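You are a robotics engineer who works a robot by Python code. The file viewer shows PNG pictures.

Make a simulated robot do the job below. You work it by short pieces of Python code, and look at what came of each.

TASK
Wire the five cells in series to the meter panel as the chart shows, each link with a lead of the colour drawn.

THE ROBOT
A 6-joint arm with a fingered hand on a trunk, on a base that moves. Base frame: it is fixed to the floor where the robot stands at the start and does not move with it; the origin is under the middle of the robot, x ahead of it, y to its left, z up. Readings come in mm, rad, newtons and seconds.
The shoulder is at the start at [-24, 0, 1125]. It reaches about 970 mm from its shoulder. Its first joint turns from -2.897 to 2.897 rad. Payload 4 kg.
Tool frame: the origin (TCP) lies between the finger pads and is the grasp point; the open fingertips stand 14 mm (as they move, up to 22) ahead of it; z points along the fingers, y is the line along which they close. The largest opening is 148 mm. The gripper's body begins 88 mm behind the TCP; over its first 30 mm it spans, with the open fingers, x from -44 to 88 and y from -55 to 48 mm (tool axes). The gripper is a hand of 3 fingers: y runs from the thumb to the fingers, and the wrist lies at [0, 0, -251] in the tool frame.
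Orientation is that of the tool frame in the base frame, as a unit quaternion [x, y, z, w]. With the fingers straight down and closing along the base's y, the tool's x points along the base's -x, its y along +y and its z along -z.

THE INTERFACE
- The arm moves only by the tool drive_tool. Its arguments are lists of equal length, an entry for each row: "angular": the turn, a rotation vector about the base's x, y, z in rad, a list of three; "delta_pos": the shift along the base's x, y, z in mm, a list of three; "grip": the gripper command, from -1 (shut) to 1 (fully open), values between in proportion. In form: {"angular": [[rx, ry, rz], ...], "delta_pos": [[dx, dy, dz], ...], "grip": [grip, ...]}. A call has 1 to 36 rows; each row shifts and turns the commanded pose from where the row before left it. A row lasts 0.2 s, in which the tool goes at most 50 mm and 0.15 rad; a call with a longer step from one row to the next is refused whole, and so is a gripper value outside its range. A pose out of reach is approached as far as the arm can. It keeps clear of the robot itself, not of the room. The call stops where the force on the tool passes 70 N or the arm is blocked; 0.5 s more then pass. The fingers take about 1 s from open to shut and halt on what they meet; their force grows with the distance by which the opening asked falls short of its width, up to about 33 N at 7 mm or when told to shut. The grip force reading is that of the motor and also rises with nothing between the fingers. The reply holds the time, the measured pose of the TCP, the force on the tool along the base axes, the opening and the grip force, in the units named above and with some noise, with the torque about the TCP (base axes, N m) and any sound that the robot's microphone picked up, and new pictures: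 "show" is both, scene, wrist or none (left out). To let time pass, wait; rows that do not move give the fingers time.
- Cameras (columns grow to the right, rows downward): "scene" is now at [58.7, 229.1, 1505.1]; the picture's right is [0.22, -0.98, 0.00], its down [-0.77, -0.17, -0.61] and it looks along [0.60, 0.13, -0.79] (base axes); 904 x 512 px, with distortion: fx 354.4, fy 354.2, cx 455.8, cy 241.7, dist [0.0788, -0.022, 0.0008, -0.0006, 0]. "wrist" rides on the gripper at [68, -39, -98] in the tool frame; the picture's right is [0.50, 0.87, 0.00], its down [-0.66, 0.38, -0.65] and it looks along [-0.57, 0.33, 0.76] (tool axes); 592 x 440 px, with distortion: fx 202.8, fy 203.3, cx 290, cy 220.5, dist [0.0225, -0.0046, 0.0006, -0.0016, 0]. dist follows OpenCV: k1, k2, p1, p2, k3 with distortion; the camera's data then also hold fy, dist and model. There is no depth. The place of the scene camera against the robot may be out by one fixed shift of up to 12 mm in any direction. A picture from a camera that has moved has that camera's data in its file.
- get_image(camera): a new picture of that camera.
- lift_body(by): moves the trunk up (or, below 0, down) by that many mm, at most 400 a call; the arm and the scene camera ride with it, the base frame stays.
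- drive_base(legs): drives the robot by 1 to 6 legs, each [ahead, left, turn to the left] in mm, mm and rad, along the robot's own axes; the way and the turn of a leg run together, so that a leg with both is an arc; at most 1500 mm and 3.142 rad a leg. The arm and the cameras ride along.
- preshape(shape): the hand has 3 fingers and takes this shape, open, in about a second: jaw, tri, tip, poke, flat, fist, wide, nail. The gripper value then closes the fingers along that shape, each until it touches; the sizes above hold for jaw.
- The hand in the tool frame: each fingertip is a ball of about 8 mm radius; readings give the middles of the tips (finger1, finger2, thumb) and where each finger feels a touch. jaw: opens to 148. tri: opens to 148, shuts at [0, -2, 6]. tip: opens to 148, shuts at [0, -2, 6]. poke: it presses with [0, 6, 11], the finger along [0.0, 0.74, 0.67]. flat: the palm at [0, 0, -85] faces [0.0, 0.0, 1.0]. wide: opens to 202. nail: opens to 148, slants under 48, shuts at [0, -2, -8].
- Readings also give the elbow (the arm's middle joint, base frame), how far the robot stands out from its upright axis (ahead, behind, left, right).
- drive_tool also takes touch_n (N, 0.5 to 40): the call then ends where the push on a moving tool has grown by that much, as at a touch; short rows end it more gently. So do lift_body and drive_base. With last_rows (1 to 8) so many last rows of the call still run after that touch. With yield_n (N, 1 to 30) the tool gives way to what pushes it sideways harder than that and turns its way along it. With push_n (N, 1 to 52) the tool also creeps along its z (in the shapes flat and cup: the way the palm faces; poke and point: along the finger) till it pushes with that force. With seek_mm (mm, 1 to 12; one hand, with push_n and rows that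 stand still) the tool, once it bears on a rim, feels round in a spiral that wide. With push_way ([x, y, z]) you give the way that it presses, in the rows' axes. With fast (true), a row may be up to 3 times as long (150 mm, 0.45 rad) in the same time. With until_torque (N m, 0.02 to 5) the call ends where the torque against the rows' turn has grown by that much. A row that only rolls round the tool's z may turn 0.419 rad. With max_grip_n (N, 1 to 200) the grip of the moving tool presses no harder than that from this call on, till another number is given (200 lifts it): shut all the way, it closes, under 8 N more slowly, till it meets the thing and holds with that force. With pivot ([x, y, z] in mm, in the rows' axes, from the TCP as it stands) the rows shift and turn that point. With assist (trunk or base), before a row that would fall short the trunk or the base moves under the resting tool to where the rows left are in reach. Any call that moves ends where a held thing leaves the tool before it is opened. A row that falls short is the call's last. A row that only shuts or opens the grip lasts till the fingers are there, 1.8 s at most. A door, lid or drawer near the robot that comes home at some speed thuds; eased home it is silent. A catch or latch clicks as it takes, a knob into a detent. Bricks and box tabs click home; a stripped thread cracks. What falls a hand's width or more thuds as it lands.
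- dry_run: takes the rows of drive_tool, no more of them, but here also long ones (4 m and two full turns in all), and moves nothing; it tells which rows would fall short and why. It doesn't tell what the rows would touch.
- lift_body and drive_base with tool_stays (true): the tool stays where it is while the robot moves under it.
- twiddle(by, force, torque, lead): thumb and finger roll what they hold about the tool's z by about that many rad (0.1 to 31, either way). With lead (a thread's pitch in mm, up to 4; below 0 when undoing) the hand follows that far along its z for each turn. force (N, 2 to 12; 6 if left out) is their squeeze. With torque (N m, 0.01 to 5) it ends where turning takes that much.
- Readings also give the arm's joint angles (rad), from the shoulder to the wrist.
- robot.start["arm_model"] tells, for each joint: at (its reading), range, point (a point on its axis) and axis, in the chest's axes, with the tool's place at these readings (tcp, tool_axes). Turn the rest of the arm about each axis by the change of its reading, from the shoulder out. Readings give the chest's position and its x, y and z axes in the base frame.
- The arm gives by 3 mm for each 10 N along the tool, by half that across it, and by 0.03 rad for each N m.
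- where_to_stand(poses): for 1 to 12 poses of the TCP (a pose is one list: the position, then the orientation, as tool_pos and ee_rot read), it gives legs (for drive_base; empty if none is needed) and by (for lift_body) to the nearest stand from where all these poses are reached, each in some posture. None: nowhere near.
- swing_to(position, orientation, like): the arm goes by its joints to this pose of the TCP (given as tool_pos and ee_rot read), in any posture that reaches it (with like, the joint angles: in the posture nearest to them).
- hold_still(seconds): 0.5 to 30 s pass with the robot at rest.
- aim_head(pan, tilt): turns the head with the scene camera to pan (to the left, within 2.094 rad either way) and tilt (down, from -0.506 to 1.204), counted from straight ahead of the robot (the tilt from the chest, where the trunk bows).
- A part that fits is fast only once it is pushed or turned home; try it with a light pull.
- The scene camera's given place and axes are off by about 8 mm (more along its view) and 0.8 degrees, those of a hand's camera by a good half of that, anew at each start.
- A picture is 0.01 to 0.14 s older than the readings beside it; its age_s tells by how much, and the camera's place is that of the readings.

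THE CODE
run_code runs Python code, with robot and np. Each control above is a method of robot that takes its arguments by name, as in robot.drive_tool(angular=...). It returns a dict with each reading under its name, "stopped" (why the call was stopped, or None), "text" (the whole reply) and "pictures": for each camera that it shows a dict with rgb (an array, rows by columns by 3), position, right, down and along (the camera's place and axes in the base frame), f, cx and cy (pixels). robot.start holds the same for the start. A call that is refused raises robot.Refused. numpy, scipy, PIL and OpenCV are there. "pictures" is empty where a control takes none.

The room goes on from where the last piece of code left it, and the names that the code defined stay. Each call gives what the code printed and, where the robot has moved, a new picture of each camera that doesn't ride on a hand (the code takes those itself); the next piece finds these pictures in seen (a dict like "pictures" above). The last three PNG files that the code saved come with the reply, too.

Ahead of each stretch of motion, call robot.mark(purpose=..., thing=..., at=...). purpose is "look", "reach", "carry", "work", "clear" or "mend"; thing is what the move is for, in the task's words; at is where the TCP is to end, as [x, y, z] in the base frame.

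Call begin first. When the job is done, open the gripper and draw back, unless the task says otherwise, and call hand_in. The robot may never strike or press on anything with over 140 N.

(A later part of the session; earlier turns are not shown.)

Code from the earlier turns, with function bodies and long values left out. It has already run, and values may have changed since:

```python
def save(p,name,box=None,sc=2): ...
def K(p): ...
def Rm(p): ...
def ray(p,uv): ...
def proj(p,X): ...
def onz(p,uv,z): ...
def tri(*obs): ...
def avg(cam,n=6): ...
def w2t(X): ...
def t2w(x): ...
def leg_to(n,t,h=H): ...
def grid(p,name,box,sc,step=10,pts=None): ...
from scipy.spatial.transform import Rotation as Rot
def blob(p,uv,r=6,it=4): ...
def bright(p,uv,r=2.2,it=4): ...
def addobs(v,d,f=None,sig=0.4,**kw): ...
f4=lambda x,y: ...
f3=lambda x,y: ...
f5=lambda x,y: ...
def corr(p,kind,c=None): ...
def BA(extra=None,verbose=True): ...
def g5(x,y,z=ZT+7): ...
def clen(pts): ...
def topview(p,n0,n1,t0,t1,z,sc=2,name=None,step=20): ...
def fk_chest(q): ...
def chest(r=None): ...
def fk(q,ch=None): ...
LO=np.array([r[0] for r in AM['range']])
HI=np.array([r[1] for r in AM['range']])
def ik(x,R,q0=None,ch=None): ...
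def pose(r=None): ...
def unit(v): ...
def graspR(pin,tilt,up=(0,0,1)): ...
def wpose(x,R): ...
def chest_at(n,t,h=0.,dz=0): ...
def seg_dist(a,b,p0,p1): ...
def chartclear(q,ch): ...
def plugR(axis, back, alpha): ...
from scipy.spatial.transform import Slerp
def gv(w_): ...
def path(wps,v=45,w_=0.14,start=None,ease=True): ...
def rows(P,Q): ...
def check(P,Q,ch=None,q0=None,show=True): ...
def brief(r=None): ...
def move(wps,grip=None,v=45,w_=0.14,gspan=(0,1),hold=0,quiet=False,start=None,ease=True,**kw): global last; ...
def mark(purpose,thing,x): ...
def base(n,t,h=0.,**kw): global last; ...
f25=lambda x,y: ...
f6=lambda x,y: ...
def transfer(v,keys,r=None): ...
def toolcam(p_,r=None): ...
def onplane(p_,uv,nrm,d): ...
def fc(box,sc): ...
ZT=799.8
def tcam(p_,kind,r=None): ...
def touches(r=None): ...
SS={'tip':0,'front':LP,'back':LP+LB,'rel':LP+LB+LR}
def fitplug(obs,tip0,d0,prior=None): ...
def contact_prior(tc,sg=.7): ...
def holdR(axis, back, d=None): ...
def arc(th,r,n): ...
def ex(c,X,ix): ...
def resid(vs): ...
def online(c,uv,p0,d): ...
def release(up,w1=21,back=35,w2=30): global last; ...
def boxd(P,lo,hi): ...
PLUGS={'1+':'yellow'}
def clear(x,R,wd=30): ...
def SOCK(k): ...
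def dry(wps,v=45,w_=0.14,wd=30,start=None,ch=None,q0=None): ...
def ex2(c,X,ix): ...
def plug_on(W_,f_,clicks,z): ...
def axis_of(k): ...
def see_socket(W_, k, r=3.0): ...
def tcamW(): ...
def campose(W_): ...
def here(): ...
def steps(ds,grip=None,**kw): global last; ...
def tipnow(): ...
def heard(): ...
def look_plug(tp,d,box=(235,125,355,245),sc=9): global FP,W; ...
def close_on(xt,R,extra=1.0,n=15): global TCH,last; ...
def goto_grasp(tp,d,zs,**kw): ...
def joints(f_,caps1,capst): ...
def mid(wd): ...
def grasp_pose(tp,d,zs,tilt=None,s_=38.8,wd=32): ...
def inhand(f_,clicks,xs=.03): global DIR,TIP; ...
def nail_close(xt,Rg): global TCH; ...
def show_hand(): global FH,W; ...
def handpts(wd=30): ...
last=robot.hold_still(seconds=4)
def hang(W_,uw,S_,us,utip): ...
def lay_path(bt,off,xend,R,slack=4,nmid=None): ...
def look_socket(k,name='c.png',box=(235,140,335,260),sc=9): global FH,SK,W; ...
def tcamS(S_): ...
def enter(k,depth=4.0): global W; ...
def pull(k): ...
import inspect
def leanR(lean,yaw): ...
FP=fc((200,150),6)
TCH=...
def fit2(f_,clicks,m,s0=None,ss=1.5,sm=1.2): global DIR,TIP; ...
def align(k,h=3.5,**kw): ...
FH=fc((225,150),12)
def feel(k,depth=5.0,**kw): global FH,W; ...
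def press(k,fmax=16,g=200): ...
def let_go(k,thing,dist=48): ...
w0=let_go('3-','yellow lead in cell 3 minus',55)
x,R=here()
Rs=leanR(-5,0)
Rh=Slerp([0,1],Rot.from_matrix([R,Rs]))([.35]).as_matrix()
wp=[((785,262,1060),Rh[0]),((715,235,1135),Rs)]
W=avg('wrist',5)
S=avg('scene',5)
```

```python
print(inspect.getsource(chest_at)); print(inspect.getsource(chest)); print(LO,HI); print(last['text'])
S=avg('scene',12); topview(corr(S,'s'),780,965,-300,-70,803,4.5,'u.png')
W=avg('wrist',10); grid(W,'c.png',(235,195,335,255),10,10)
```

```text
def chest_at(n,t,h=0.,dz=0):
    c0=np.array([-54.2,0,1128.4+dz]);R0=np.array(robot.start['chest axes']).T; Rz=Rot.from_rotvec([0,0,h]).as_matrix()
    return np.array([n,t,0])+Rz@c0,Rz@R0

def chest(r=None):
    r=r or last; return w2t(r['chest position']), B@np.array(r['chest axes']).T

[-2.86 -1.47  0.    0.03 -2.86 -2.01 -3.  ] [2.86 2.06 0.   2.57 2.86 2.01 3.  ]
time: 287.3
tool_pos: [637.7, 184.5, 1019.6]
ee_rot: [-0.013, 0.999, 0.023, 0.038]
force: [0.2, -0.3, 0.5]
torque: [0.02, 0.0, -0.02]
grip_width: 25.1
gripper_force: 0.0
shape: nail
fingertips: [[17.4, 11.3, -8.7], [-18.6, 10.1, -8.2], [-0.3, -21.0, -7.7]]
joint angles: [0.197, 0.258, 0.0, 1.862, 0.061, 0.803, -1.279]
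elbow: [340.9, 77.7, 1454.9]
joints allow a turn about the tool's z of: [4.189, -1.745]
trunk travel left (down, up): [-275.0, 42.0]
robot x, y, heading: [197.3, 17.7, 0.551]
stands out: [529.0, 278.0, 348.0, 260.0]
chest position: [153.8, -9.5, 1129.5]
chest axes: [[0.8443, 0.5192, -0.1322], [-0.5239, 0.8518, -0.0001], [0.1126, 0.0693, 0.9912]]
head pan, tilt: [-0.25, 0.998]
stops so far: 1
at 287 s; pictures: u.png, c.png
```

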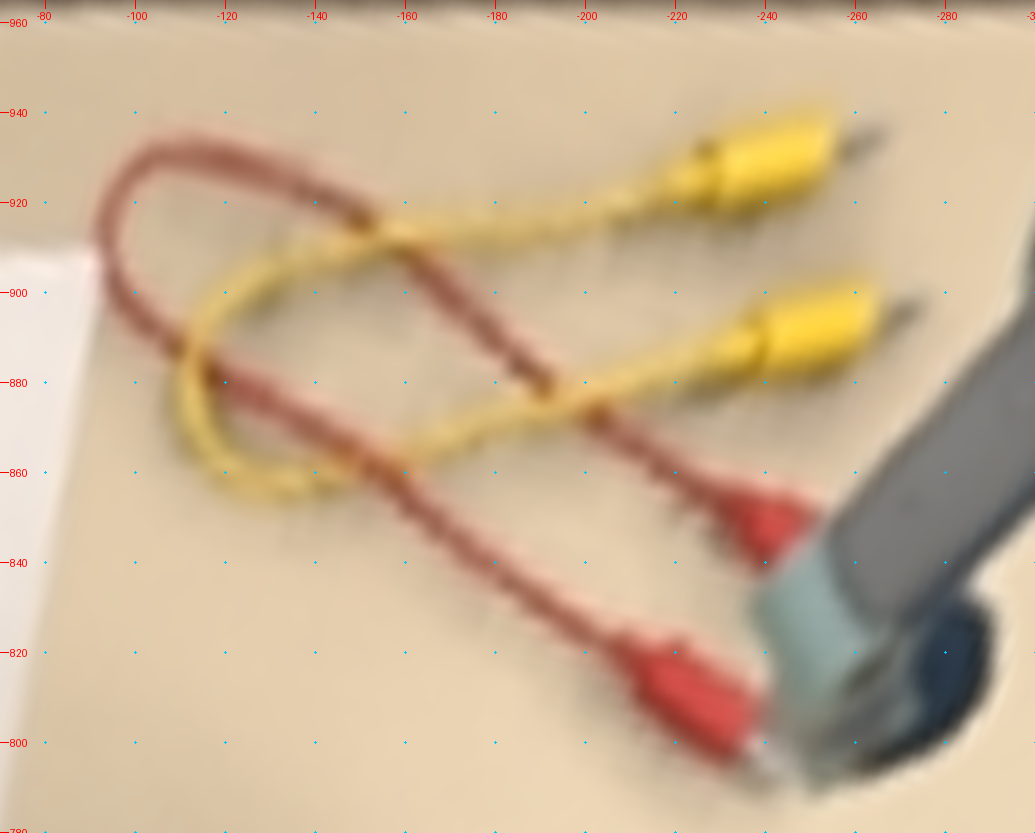

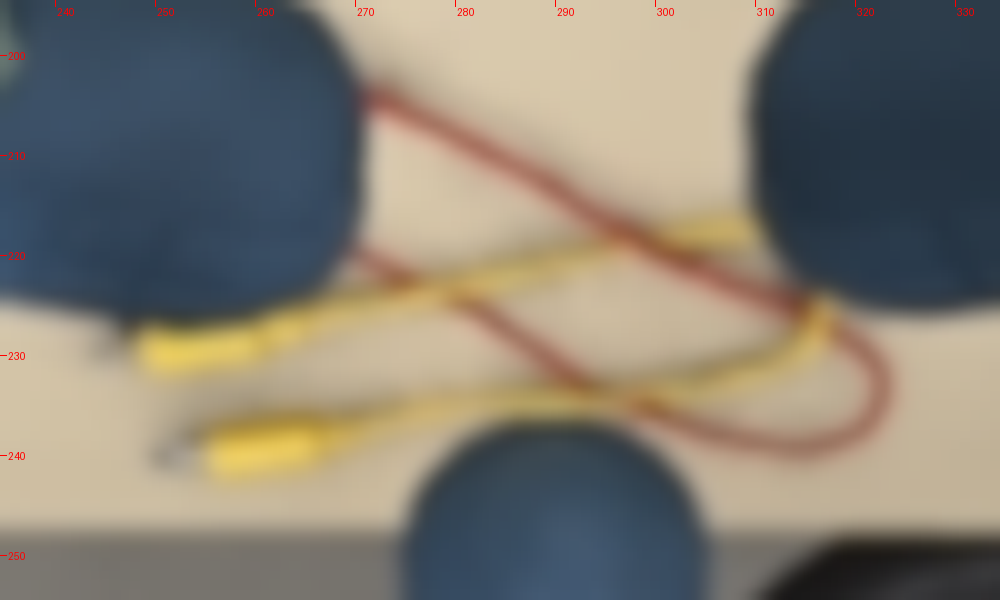

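```python
cs=corr(S,'s')
def sc_pt(n,t,z0=803,z=806.4): return w2t(onz(cs,proj(cs,t2w(np.array([n,t,z0])))[0],z))
a=sc_pt(897,-275); b=sc_pt(887.5,-238); d=unit(a-b); tp=(a+b+42*d)/2; print(a,b,d,tp)
xt,Rg=grasp_pose(tp,d,ZT,s_=46.5,wd=22); print(xt,clear(xt,Rg,22))
wp=[(xt+30*d+[-40,10,130],Rg),(xt+30*d+[0,0,45],Rg),(xt+30*d+[0,0,2],Rg),(xt,Rg)]
o=dry(wp,wd=22)
```

```text
[ 893.75 -273.12  806.4 ] [ 884.29 -236.3   806.4 ] [ 0.25 -0.97  0.  ] [ 894.24 -275.05  806.4 ]
[ 885.78 -242.1   805.69] {'panel': (83, 20), 'chart': (179, 20), 'table': (0, 0), 'lids': (164, 20), 'plugs': (396, 20)}
rows 12 ikerr 0.0 maxdq 0.20 chart fore/hand 110 164 q min [0.05, 0.26, 0.58, -0.59, 0.8, -1.66] max [0.2, 1.3, 1.86, 0.06, 1.06, -1.28] end [0.05, 1.27, 0.65, -0.59, 1.01, -1.56]
{'panel': (83, 20, 12), 'chart': (103, 2, 0), 'table': (0, 0, 12), 'lids': (164, 20, 12), 'plugs': (396, 20, 12)}
every row is in reach
at 287 s; pictures: scene
```

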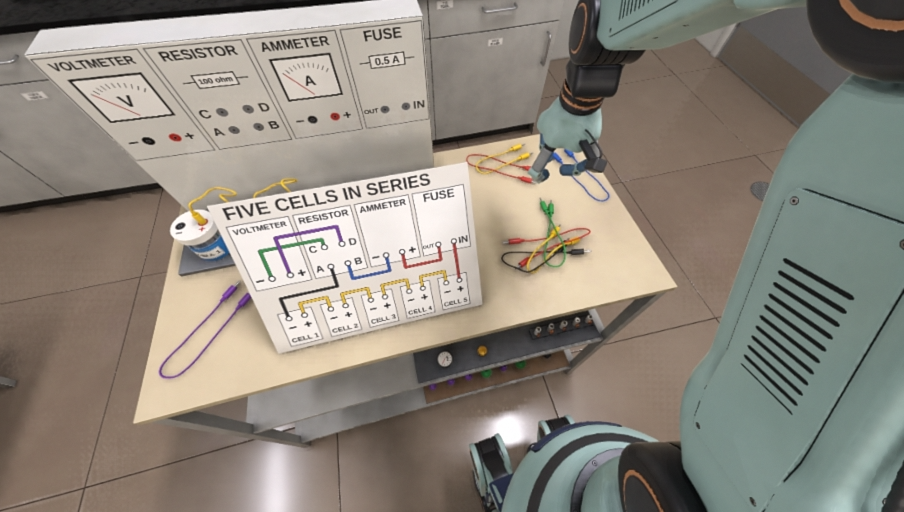

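```python
xa,Rg=grasp_pose(tp,d,ZT,s_=2,wd=12)
x0,R0=here(); Rh=Slerp([0,1],Rot.from_matrix([R0,Rg]))([.7]).as_matrix()
wp=[(xa+[-70,25,130],Rh[0]),(xa+[0,0,38],Rg)]
o=dry(wp,wd=22)
mark('reach','yellow lead at the back',xt)
move(wp,grip=gv(12))
W=avg('wrist',6); save(W,'w.png',(150,60,500,330),3); topview(corr(W,'w'),800,960,-320,-150,806.4,5.5,'t.png')
```

```text
rows 9 ikerr 0.0 maxdq 0.21 chart fore/hand 143 164 q min [0.11, 0.26, 0.51, -0.54, 0.8, -1.69] max [0.2, 1.28, 1.86, 0.06, 1.08, -1.28] end [0.11, 1.28, 0.51, -0.54, 1.08, -1.69]
{'panel': (120, 20, 9), 'chart': (103, 2, 0), 'table': (37, 0, 9), 'lids': (219, 20, 9), 'plugs': (445, 20, 9)}
every row is in reach
t=289.6 x [ 894.59 -284.35  843.6 ] z [0.128, -0.486, -0.865] y [-0.209, 0.839, -0.503] F [ 1.03 -0.04 -0.3 ] w 12.6 gf 0.0 tips [[12.1, 6.9, -7.8], [-12.2, 7.3, -8.1], [0.0, -14.3, -7.6]] stop None
  | joints allow a turn about the tool's z of: [4.712, -1.222]
  | stops so far: 1
at 290 s; pictures: scene, w.png, t.png
```

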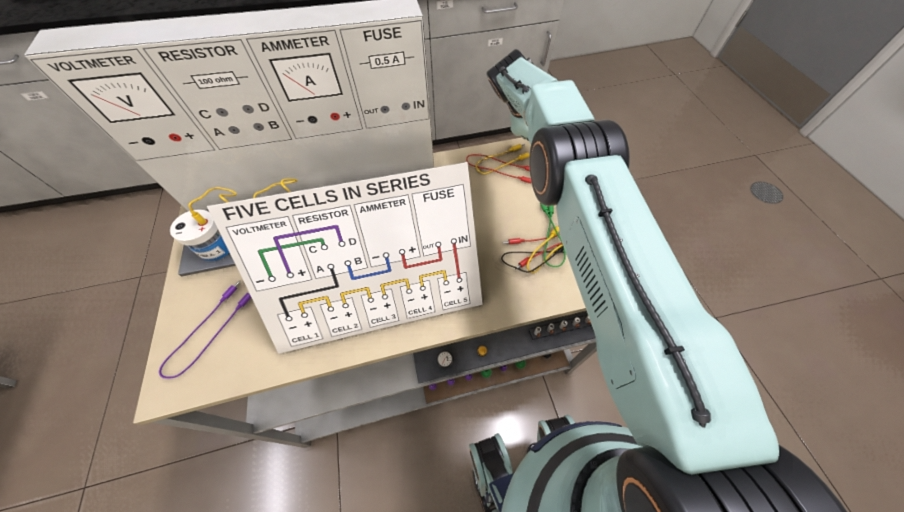

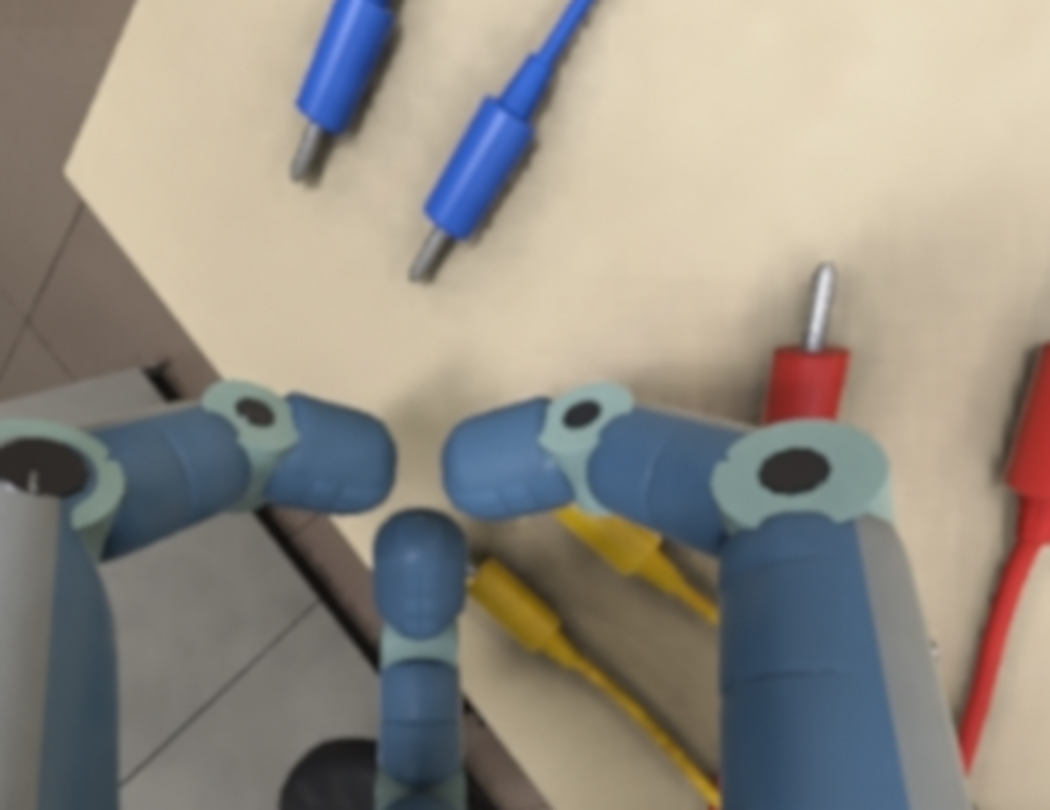

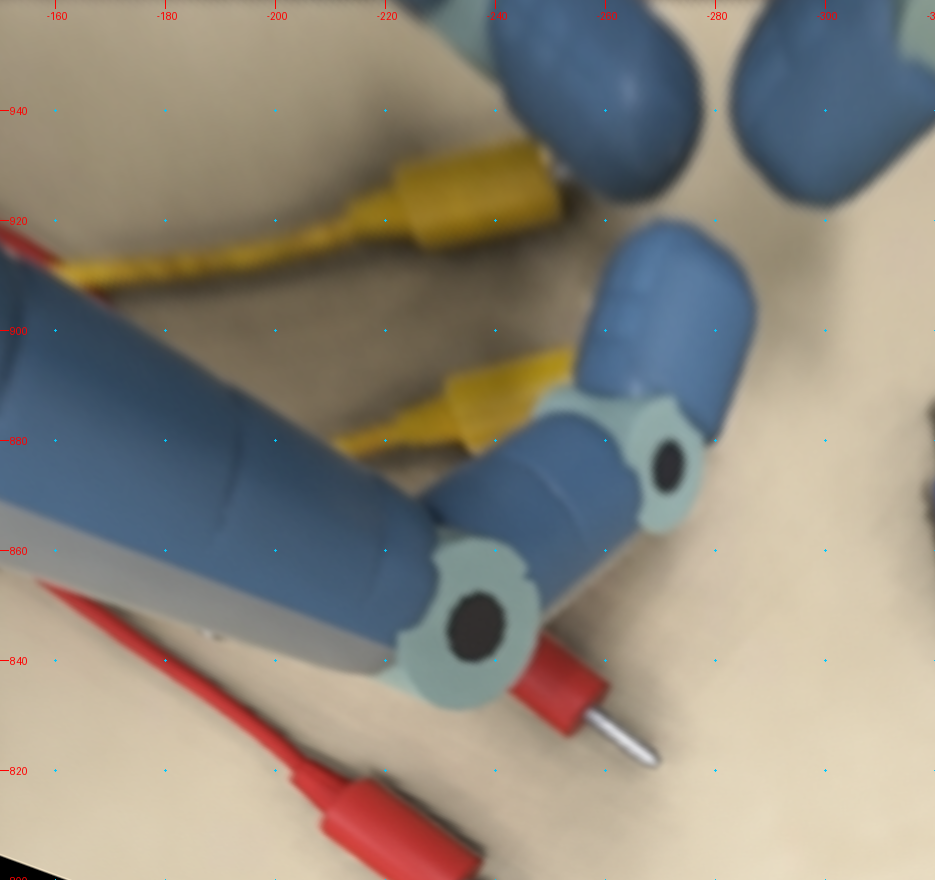

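```python
d=unit([.238,-.971,0]); tp=np.array([885,-234,806.4])+42*d
def sweep(tp,d,zs,off=0.,s_=46.5,hov=2.,s0=2.,wd0=12,wd=26):
    global xt,Rg
    pp=np.array([-d[1],d[0],0]); xa,Rg=grasp_pose(tp,d,zs,s_=s0,wd=wd0); xb,_=grasp_pose(tp,d,zs,s_=10,wd=wd); xt,_=grasp_pose(tp,d,zs,s_=s_,wd=wd)
    up=np.array([0,0,hov]); x,R=here()
    move([(xa+off*pp+up+[0,0,10],Rg),(xa+off*pp+up,Rg)],v=12,start=(x,R),quiet=True,ease=False)
    e=xb+up-(xa+off*pp+up); f=(xt-xb); n=int(np.ceil(np.linalg.norm(f)/8))
    steps([0*e,e/2,e/2]+[f/n]*n+[0*e],grip=[gv((wd0+wd)/2)]+[gv(wd)]*(n+3)); brief()
mark('reach','yellow lead at the back',xt)
sweep(tp,d,ZT,off=-3)
look_plug(tp,d,(225,135,345,255))
save(W,'w.png',None,2)
```

```text
t=292.9 x [ 888.68 -240.44  808.7 ] z [0.121, -0.485, -0.866] y [-0.213, 0.839, -0.5] F [ 0.44 -0.62  3.9 ] w 25.6 gf 0.1 tips [[17.9, 10.9, -7.5], [-17.6, 10.7, -7.7], [0.3, -20.9, -8.1]] stop None
  | touch: [[18.6, 16.1, -1.0], [-18.9, 17.0, -0.6], -]
  | joints allow a turn about the tool's z of: [4.538, -1.396]
  | stops so far: 1
pred {'tip': [232.0, 402.0], 'front': [395.0, 545.0], 'back': [683.0, 797.0], 'rel': [795.0, 895.0]}
at 293 s; pictures: scene, c.png, w.png
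```

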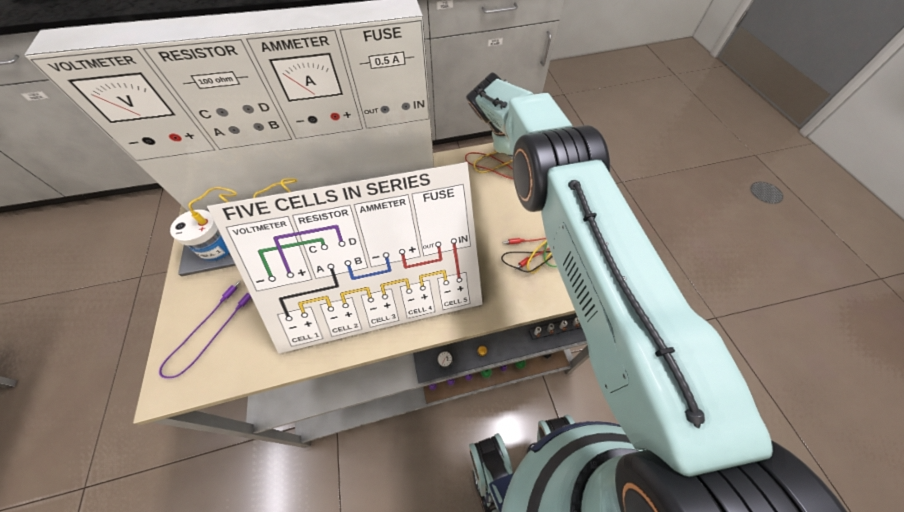

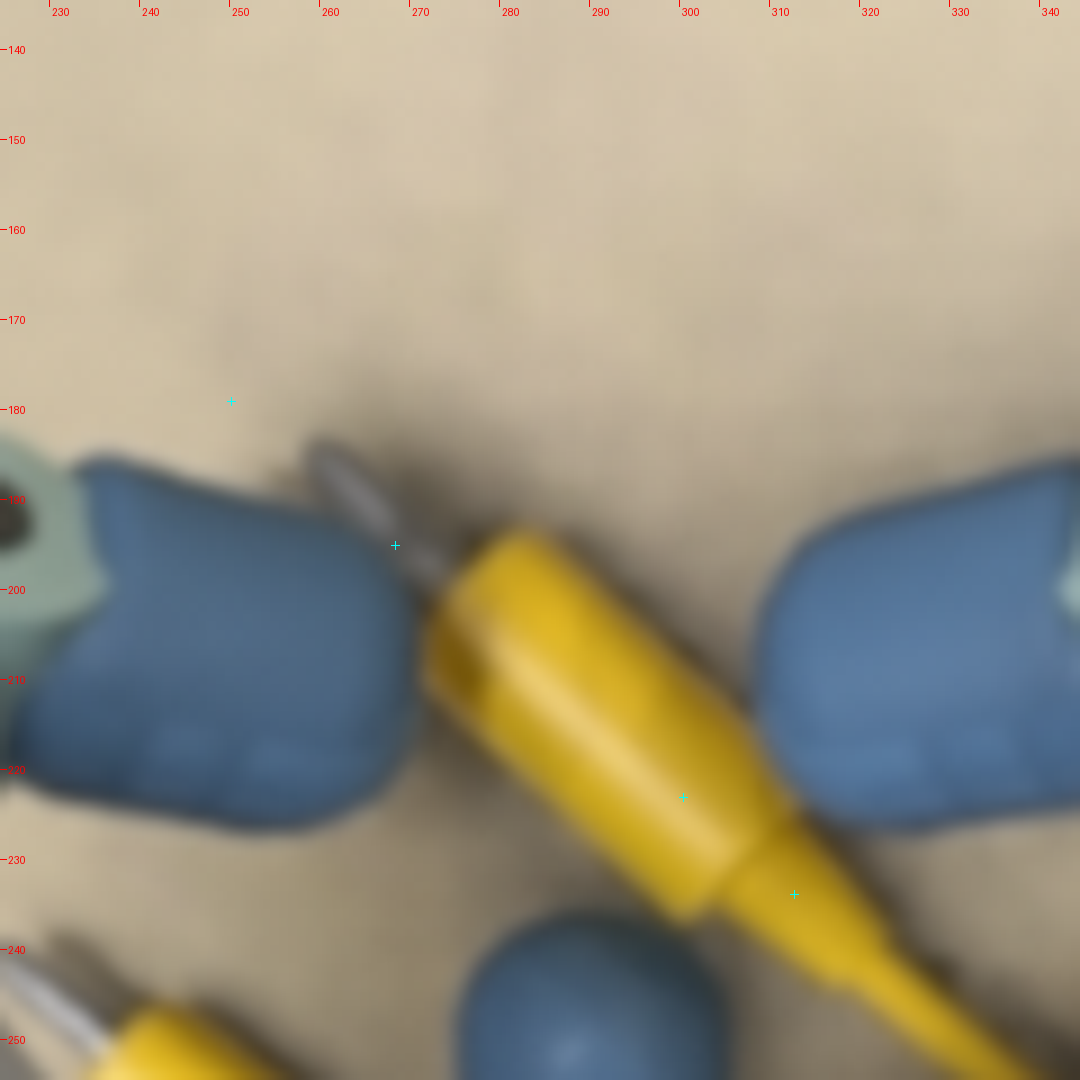

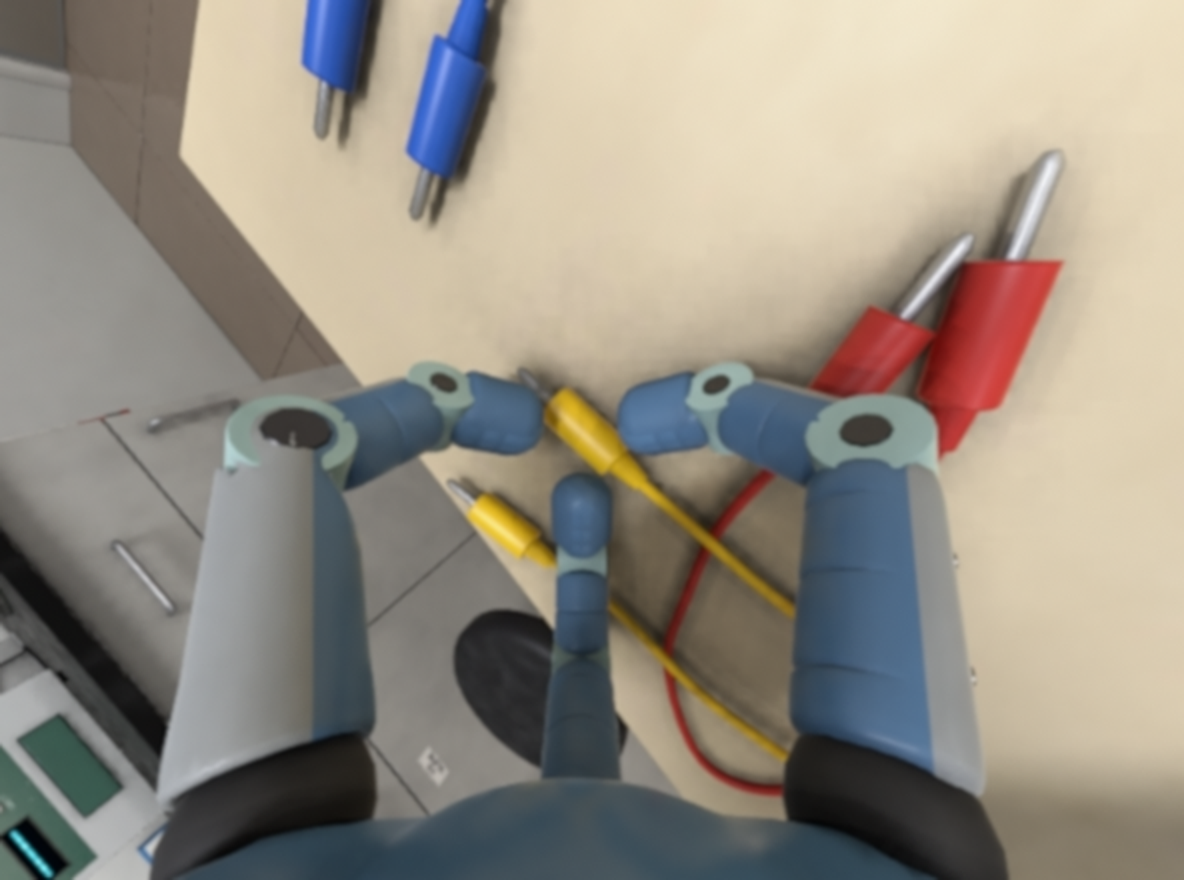

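```python
zs=801.3
tp,d=plug_on(W,FP,{'tip':(310,440),'front':(480,588),'back':(750,858),'rel':(868,960)},zs)
xt,Rg2=grasp_pose(tp,d,zs,s_=46,wd=26); x,R=here(); print(xt-x,np.degrees(Rot.from_matrix(Rg2@R.T).magnitude()))
e=xt-x; steps([np.array([e[0],e[1],2.5]),0*e]); print(here()[0]-xt,w2t(last['force']),touches())
look_plug(tp,d,(225,135,345,255))
```

```text
plug tip [ 890.52 -269.06  807.7 ] dir [ 0.19 -0.98 -0.  ] scale 0.99
[-3.22  4.45 -0.49] 2.9326361735454993
[-0.42  0.6   1.14] [0.47 0.77 1.4 ] [None, None, None]
pred {'tip': [240.0, 405.0], 'front': [400.0, 556.0], 'back': [680.0, 821.0], 'rel': [788.0, 922.0]}
at 294 s; pictures: scene, c.png
```

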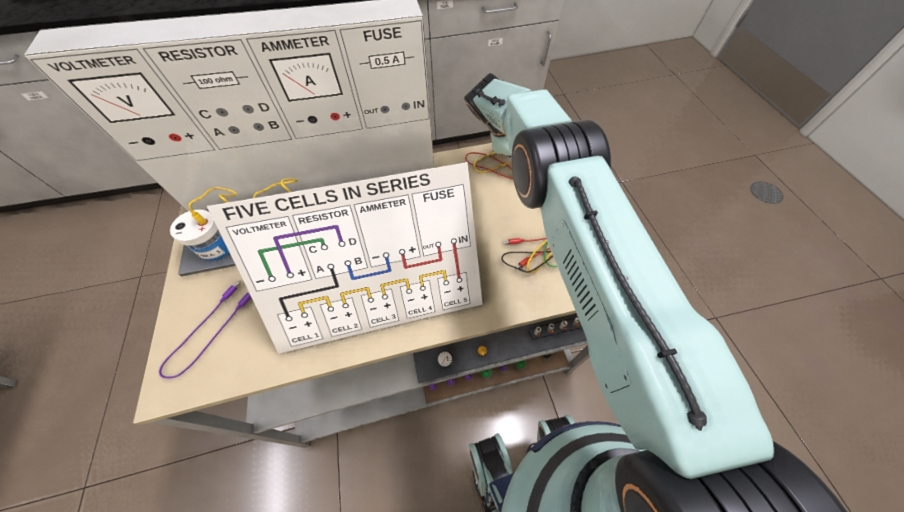

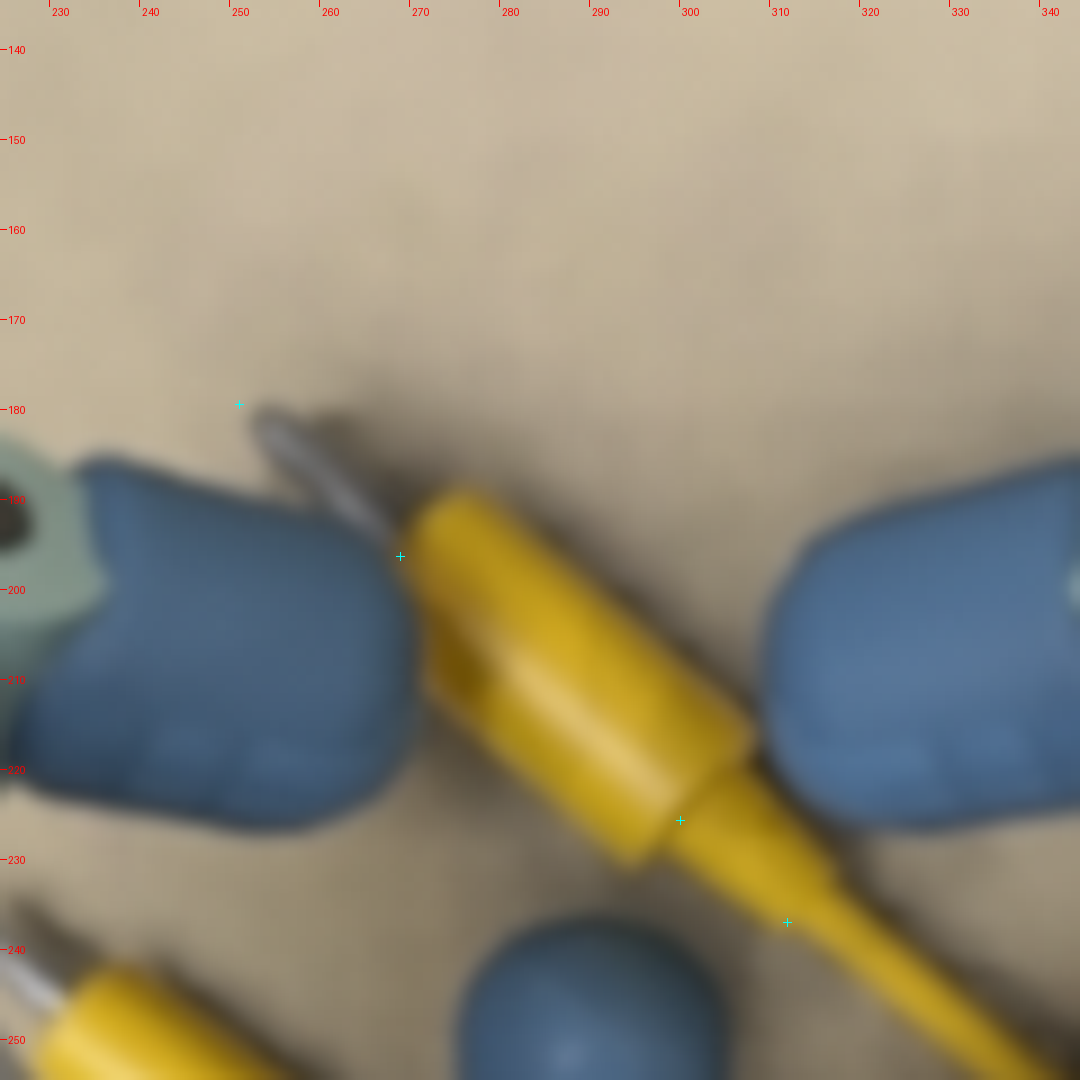

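```python
tp,d=plug_on(W,FP,{'tip':(258,408),'front':(422,550),'back':(693,803),'rel':(815,908)},zs)
xt,_=grasp_pose(tp,d,zs,s_=45.5,wd=26); print(xt-here()[0])
def nail_close(xt,Rg,g=7):
    global TCH
    x,_=here(); e=xt-x; k=max(2,int(np.ceil((-e[2]+2)/1.6)))
    steps([np.array([e[0]*(i==0),e[1]*(i==0),(e[2]-2)/k]) for i in range(k)],touch_n=3); print('down',here()[0]-xt,w2t(last['force']),touches())
    dd=(Rg@np.array([0,5.5,0])+[0,0,-.7])/3
    steps([dd]*3+[0*dd],grip=[gv(19),gv(12),gv(6),-1.],max_grip_n=g); print('closed',last['fingertips'],touches(),last['gripper_force'],w2t(last['force'])); TCH=[]
nail_close(xt,Rg)
mark('carry','yellow lead, first plug to cell 3 plus',(860,-225,840))
steps([np.array([0,1,6.]),np.array([-3,3,12.]),np.array([-6,4,14.])]); brief()
show_hand()
```

```text
plug tip [ 889.44 -268.58  807.7 ] dir [ 0.22 -0.98 -0.  ] scale 0.98
[-1.37 -0.63 -1.15]
down [ 1.35 -0.05 -0.18] [ 0.05 -0.5   1.5 ] [[44.7, 28.9, -20.5], [-19.0, 16.3, -1.1], None]
closed [[11.3, 6.0, -9.4], [-9.9, 4.6, -11.0], [0.0, -13.2, -11.0]] [[4.0, 6.2, -3.0], [-4.3, 4.2, -3.8], [0.4, -6.9, -4.1]] 7.3 [0.12 0.98 5.  ]
t=298.6 x [ 872.9 -224.8  834.8] z [0.121, -0.483, -0.867] y [-0.211, 0.841, -0.498] F [ 0.15 -0.91 -0.1 ] w 10.3 gf 7.1 tips [[9.6, 5.1, -10.3], [-10.1, 5.3, -9.8], [0.0, -10.0, -11.4]] stop None
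  | touch: [[2.9, 5.9, -3.6], [-3.1, 6.4, -4.2], [0.0, -4.4, -3.3]]
  | joints allow a turn about the tool's z of: [4.363, -1.396]
  | stops so far: 1
at 299 s; pictures: scene, c.png
```

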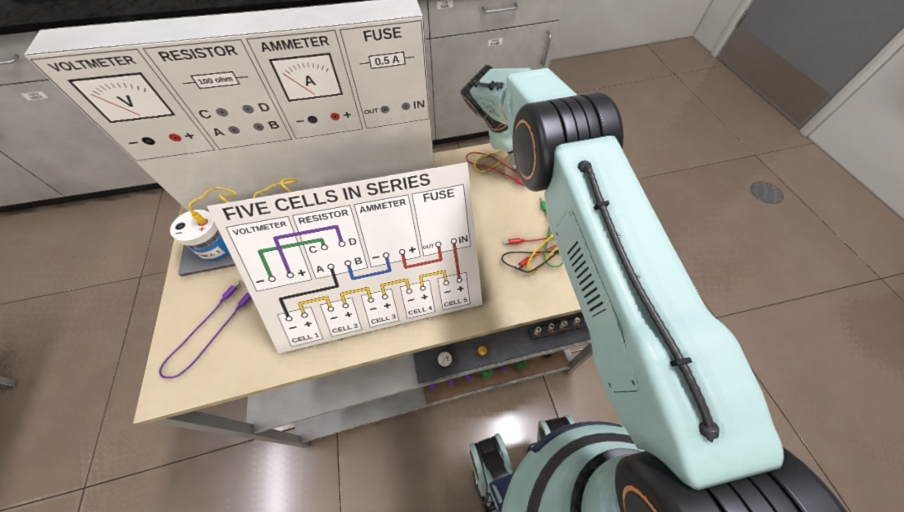

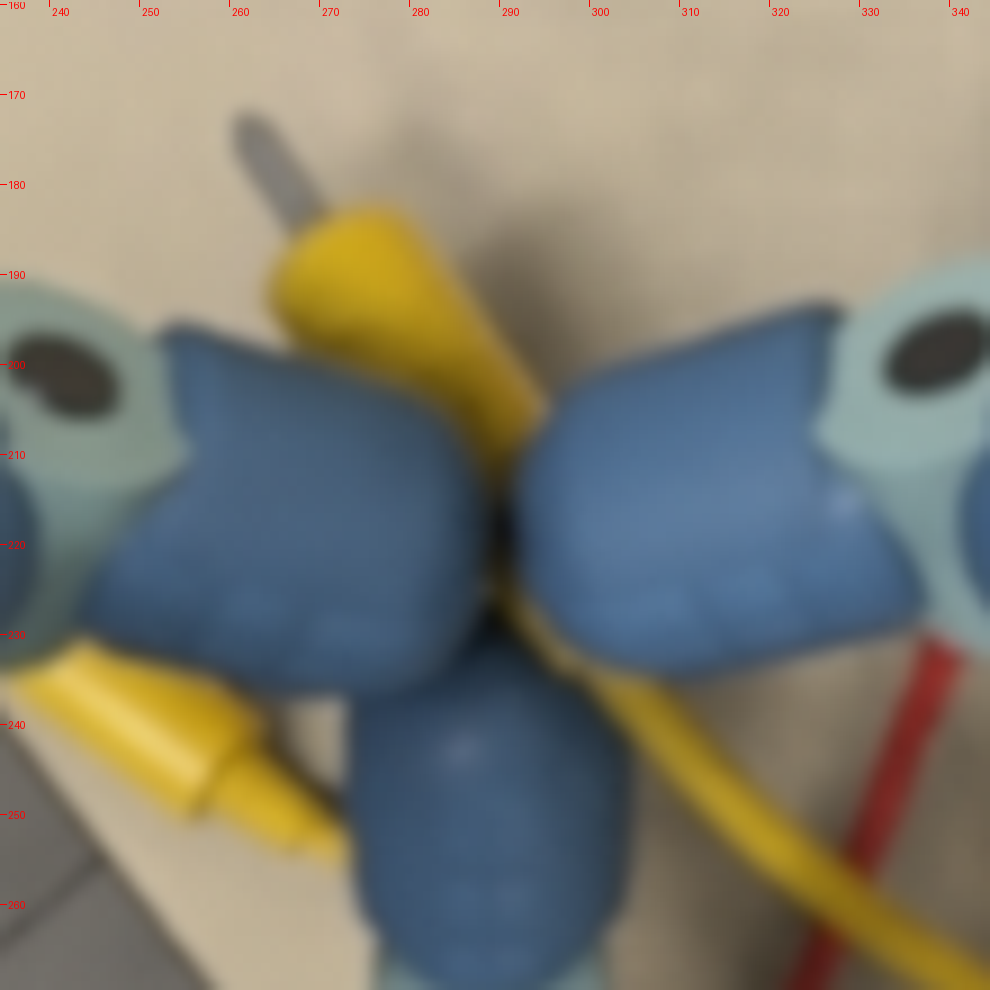

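```python
TIP=np.array([0,-24,34.]);DIR=unit([0,-.55,.83])
fit2(FH,{'tip':(243,113),'front':(335,268)},(-.1,6.1,-3.9),47,1.5)
x,R=here(); Rc=holdR((0,0,-1),(0,-1,0)); Rh=Slerp([0,1],Rot.from_matrix([R,Rc]))([.2,.45,.7]).as_matrix()
wp=[((850,-195,900),Rh[0]),((820,-175,990),Rh[1]),((790,-165,1100),Rh[2])]
o=dry(wp,v=30,wd=10)
```

```text
tip [  1.55 -23.05  32.06] dir [0.053, -0.622, 0.781] alpha 38.6 res [-0.3  0.4  0.6 -0.9 -0.  -0.7 -0.3 -0.2 -0.5] sd [0.99 0.44 1.67]
s 46.313629899307564
rows 11 ikerr 0.0 maxdq 0.12 chart fore/hand 118 198 q min [0.03, 0.69, 0.83, -0.61, 0.98, -2.0] max [0.26, 1.15, 1.01, 0.35, 1.49, -1.51] end [0.26, 0.69, 0.9, 0.35, 1.49, -2.0]
{'panel': (71, 20, 0), 'chart': (157, 20, 1), 'table': (31, 5, 0), 'lids': (167, 19, 0), 'plugs': (384, 20, 0)}
every row is in reach
at 299 s; pictures: scene
```

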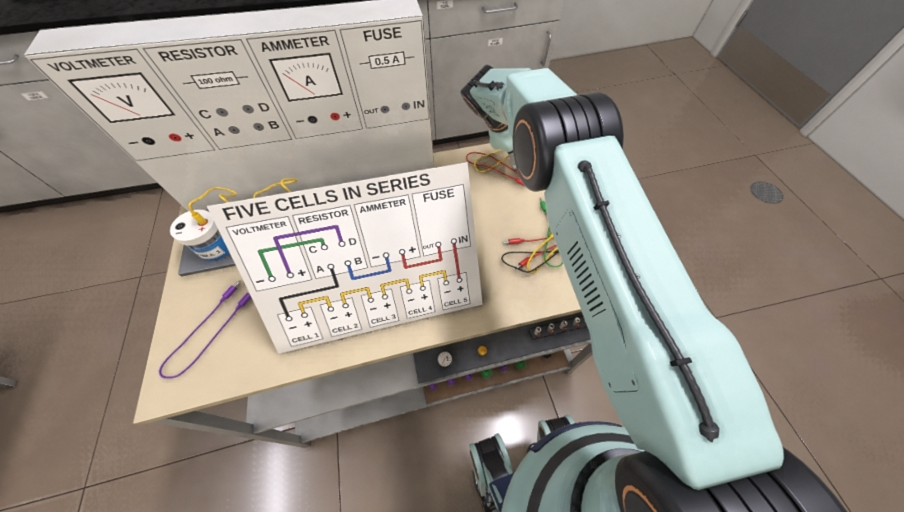

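```python
Ri=holdR((0,0,-1),(-.5,.87,0)); Rm_=holdR((0,0,-1),(-.8,-.6,0)); Rh=Slerp([0,1],Rot.from_matrix([R,Rm_]))([.2,.5]).as_matrix()
wp=[((850,-195,900),Rh[0]),((820,-175,990),Rh[1]),((790,-170,1120),Rm_)]
o=dry(wp,v=30,wd=10)
mark('carry','yellow lead, lifted out of the red one',wp[-1][0])
move(wp,v=30,max_grip_n=9,hold=2)
S=avg('scene',3); save(S,'s.png',(400,0,700,260),3.5); W=avg('wrist',3); save(W,'w.png',None,2)
```

```text
rows 13 ikerr 0.0 maxdq 0.13 chart fore/hand 118 196 q min [0.03, 0.37, 0.83, -0.61, 0.87, -1.54] max [0.36, 1.15, 1.54, 0.82, 0.98, -1.45] end [0.36, 0.37, 1.54, 0.82, 0.87, -1.54]
{'panel': (71, 20, 0), 'chart': (150, 2, 9), 'table': (31, 5, 0), 'lids': (167, 19, 0), 'plugs': (384, 20, 0)}
every row is in reach
t=301.8 x [ 790.22 -170.4  1120.9 ] z [0.495, 0.372, -0.785] y [0.578, 0.534, 0.617] F [-0.07 -0.31 -0.5 ] w 4.5 gf 8.7 tips [[8.9, 3.3, -9.9], [-9.0, 4.1, -9.0], [0.0, -7.1, -11.2]] stop None
  | mean force: [0.38, 0.0, 0.17]
  | touch: [[2.6, 4.0, -3.7], [-3.1, 3.0, -3.1], [0.3, -1.6, -6.3]]
  | joints allow a turn about the tool's z of: [4.538, -1.396]
  | stops so far: 1
at 303 s; pictures: scene, s.png, w.png
```

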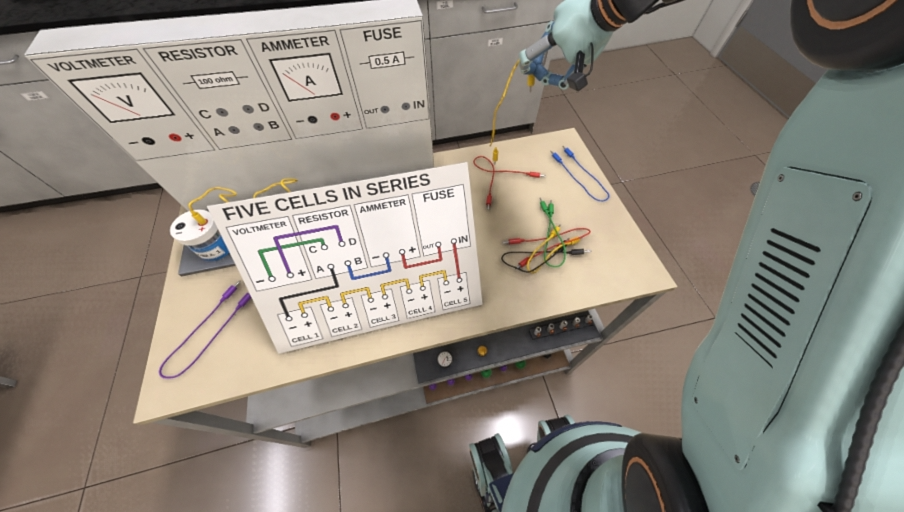

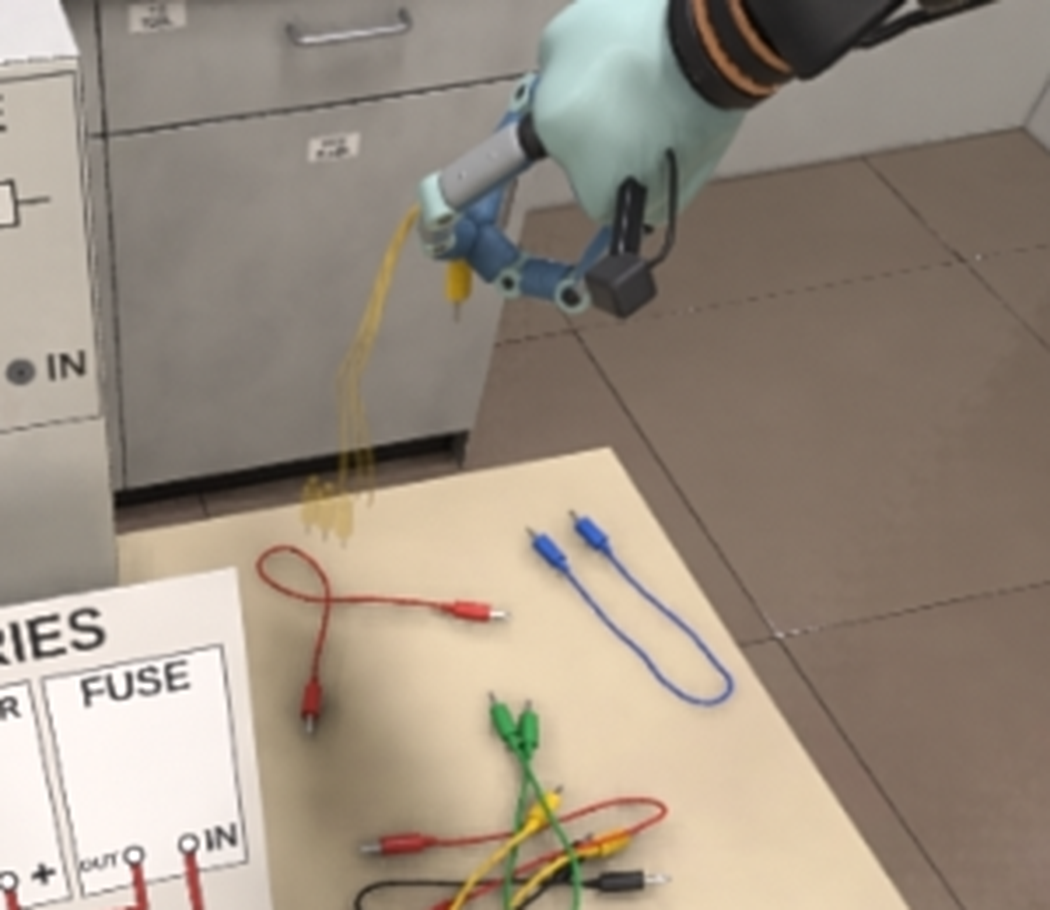

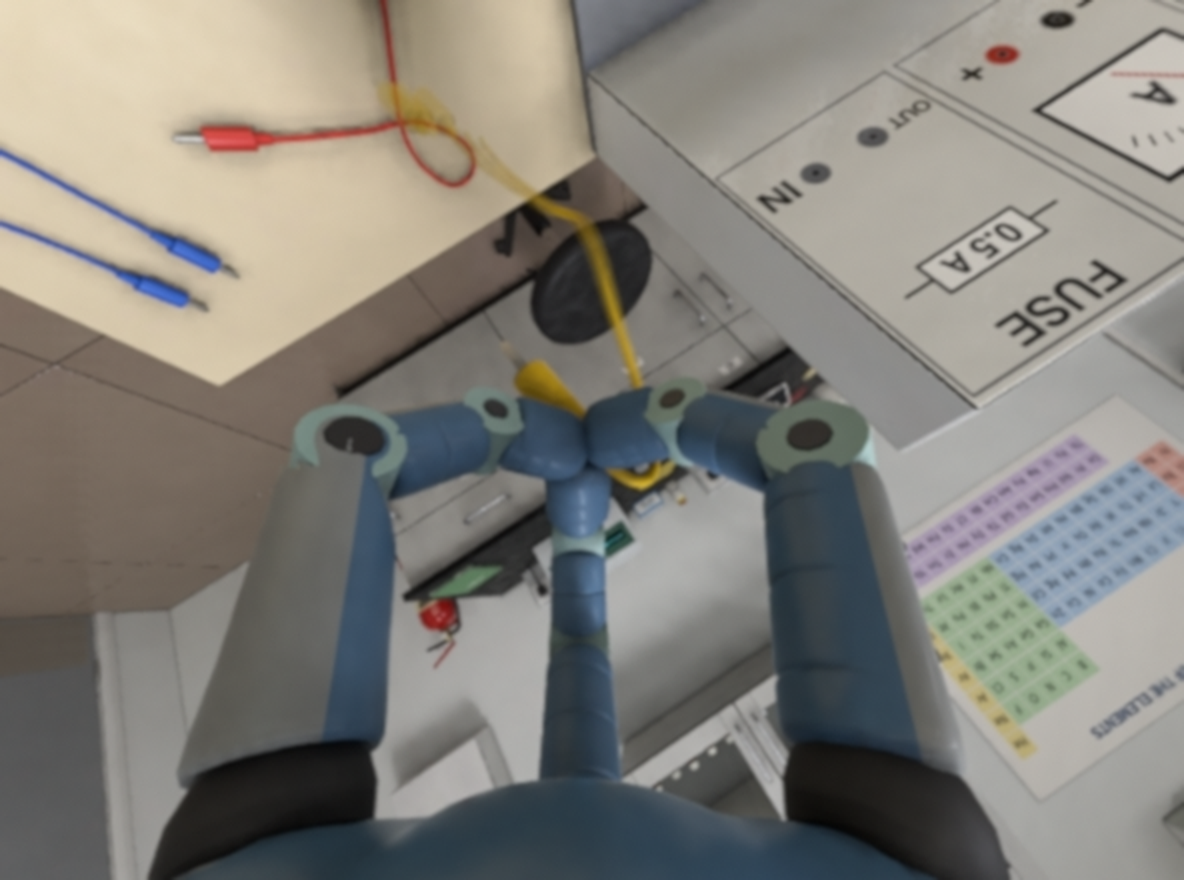

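```python
TCH=[]; show_hand(); S=avg('scene',6); grid(S,'s.png',(510,55,560,105),18,5); FS=fc((510,55),18)
P=proj(tcamS(S),np.array([TIP-DIR*s_ for s_ in SS.values()])); print(np.round((P+.5-(510,55))*18))
```

```text
[[311. 619.]
 [337. 478.]
 [385. 222.]
 [404. 121.]]
at 307 s; pictures: c.png, s.png
```

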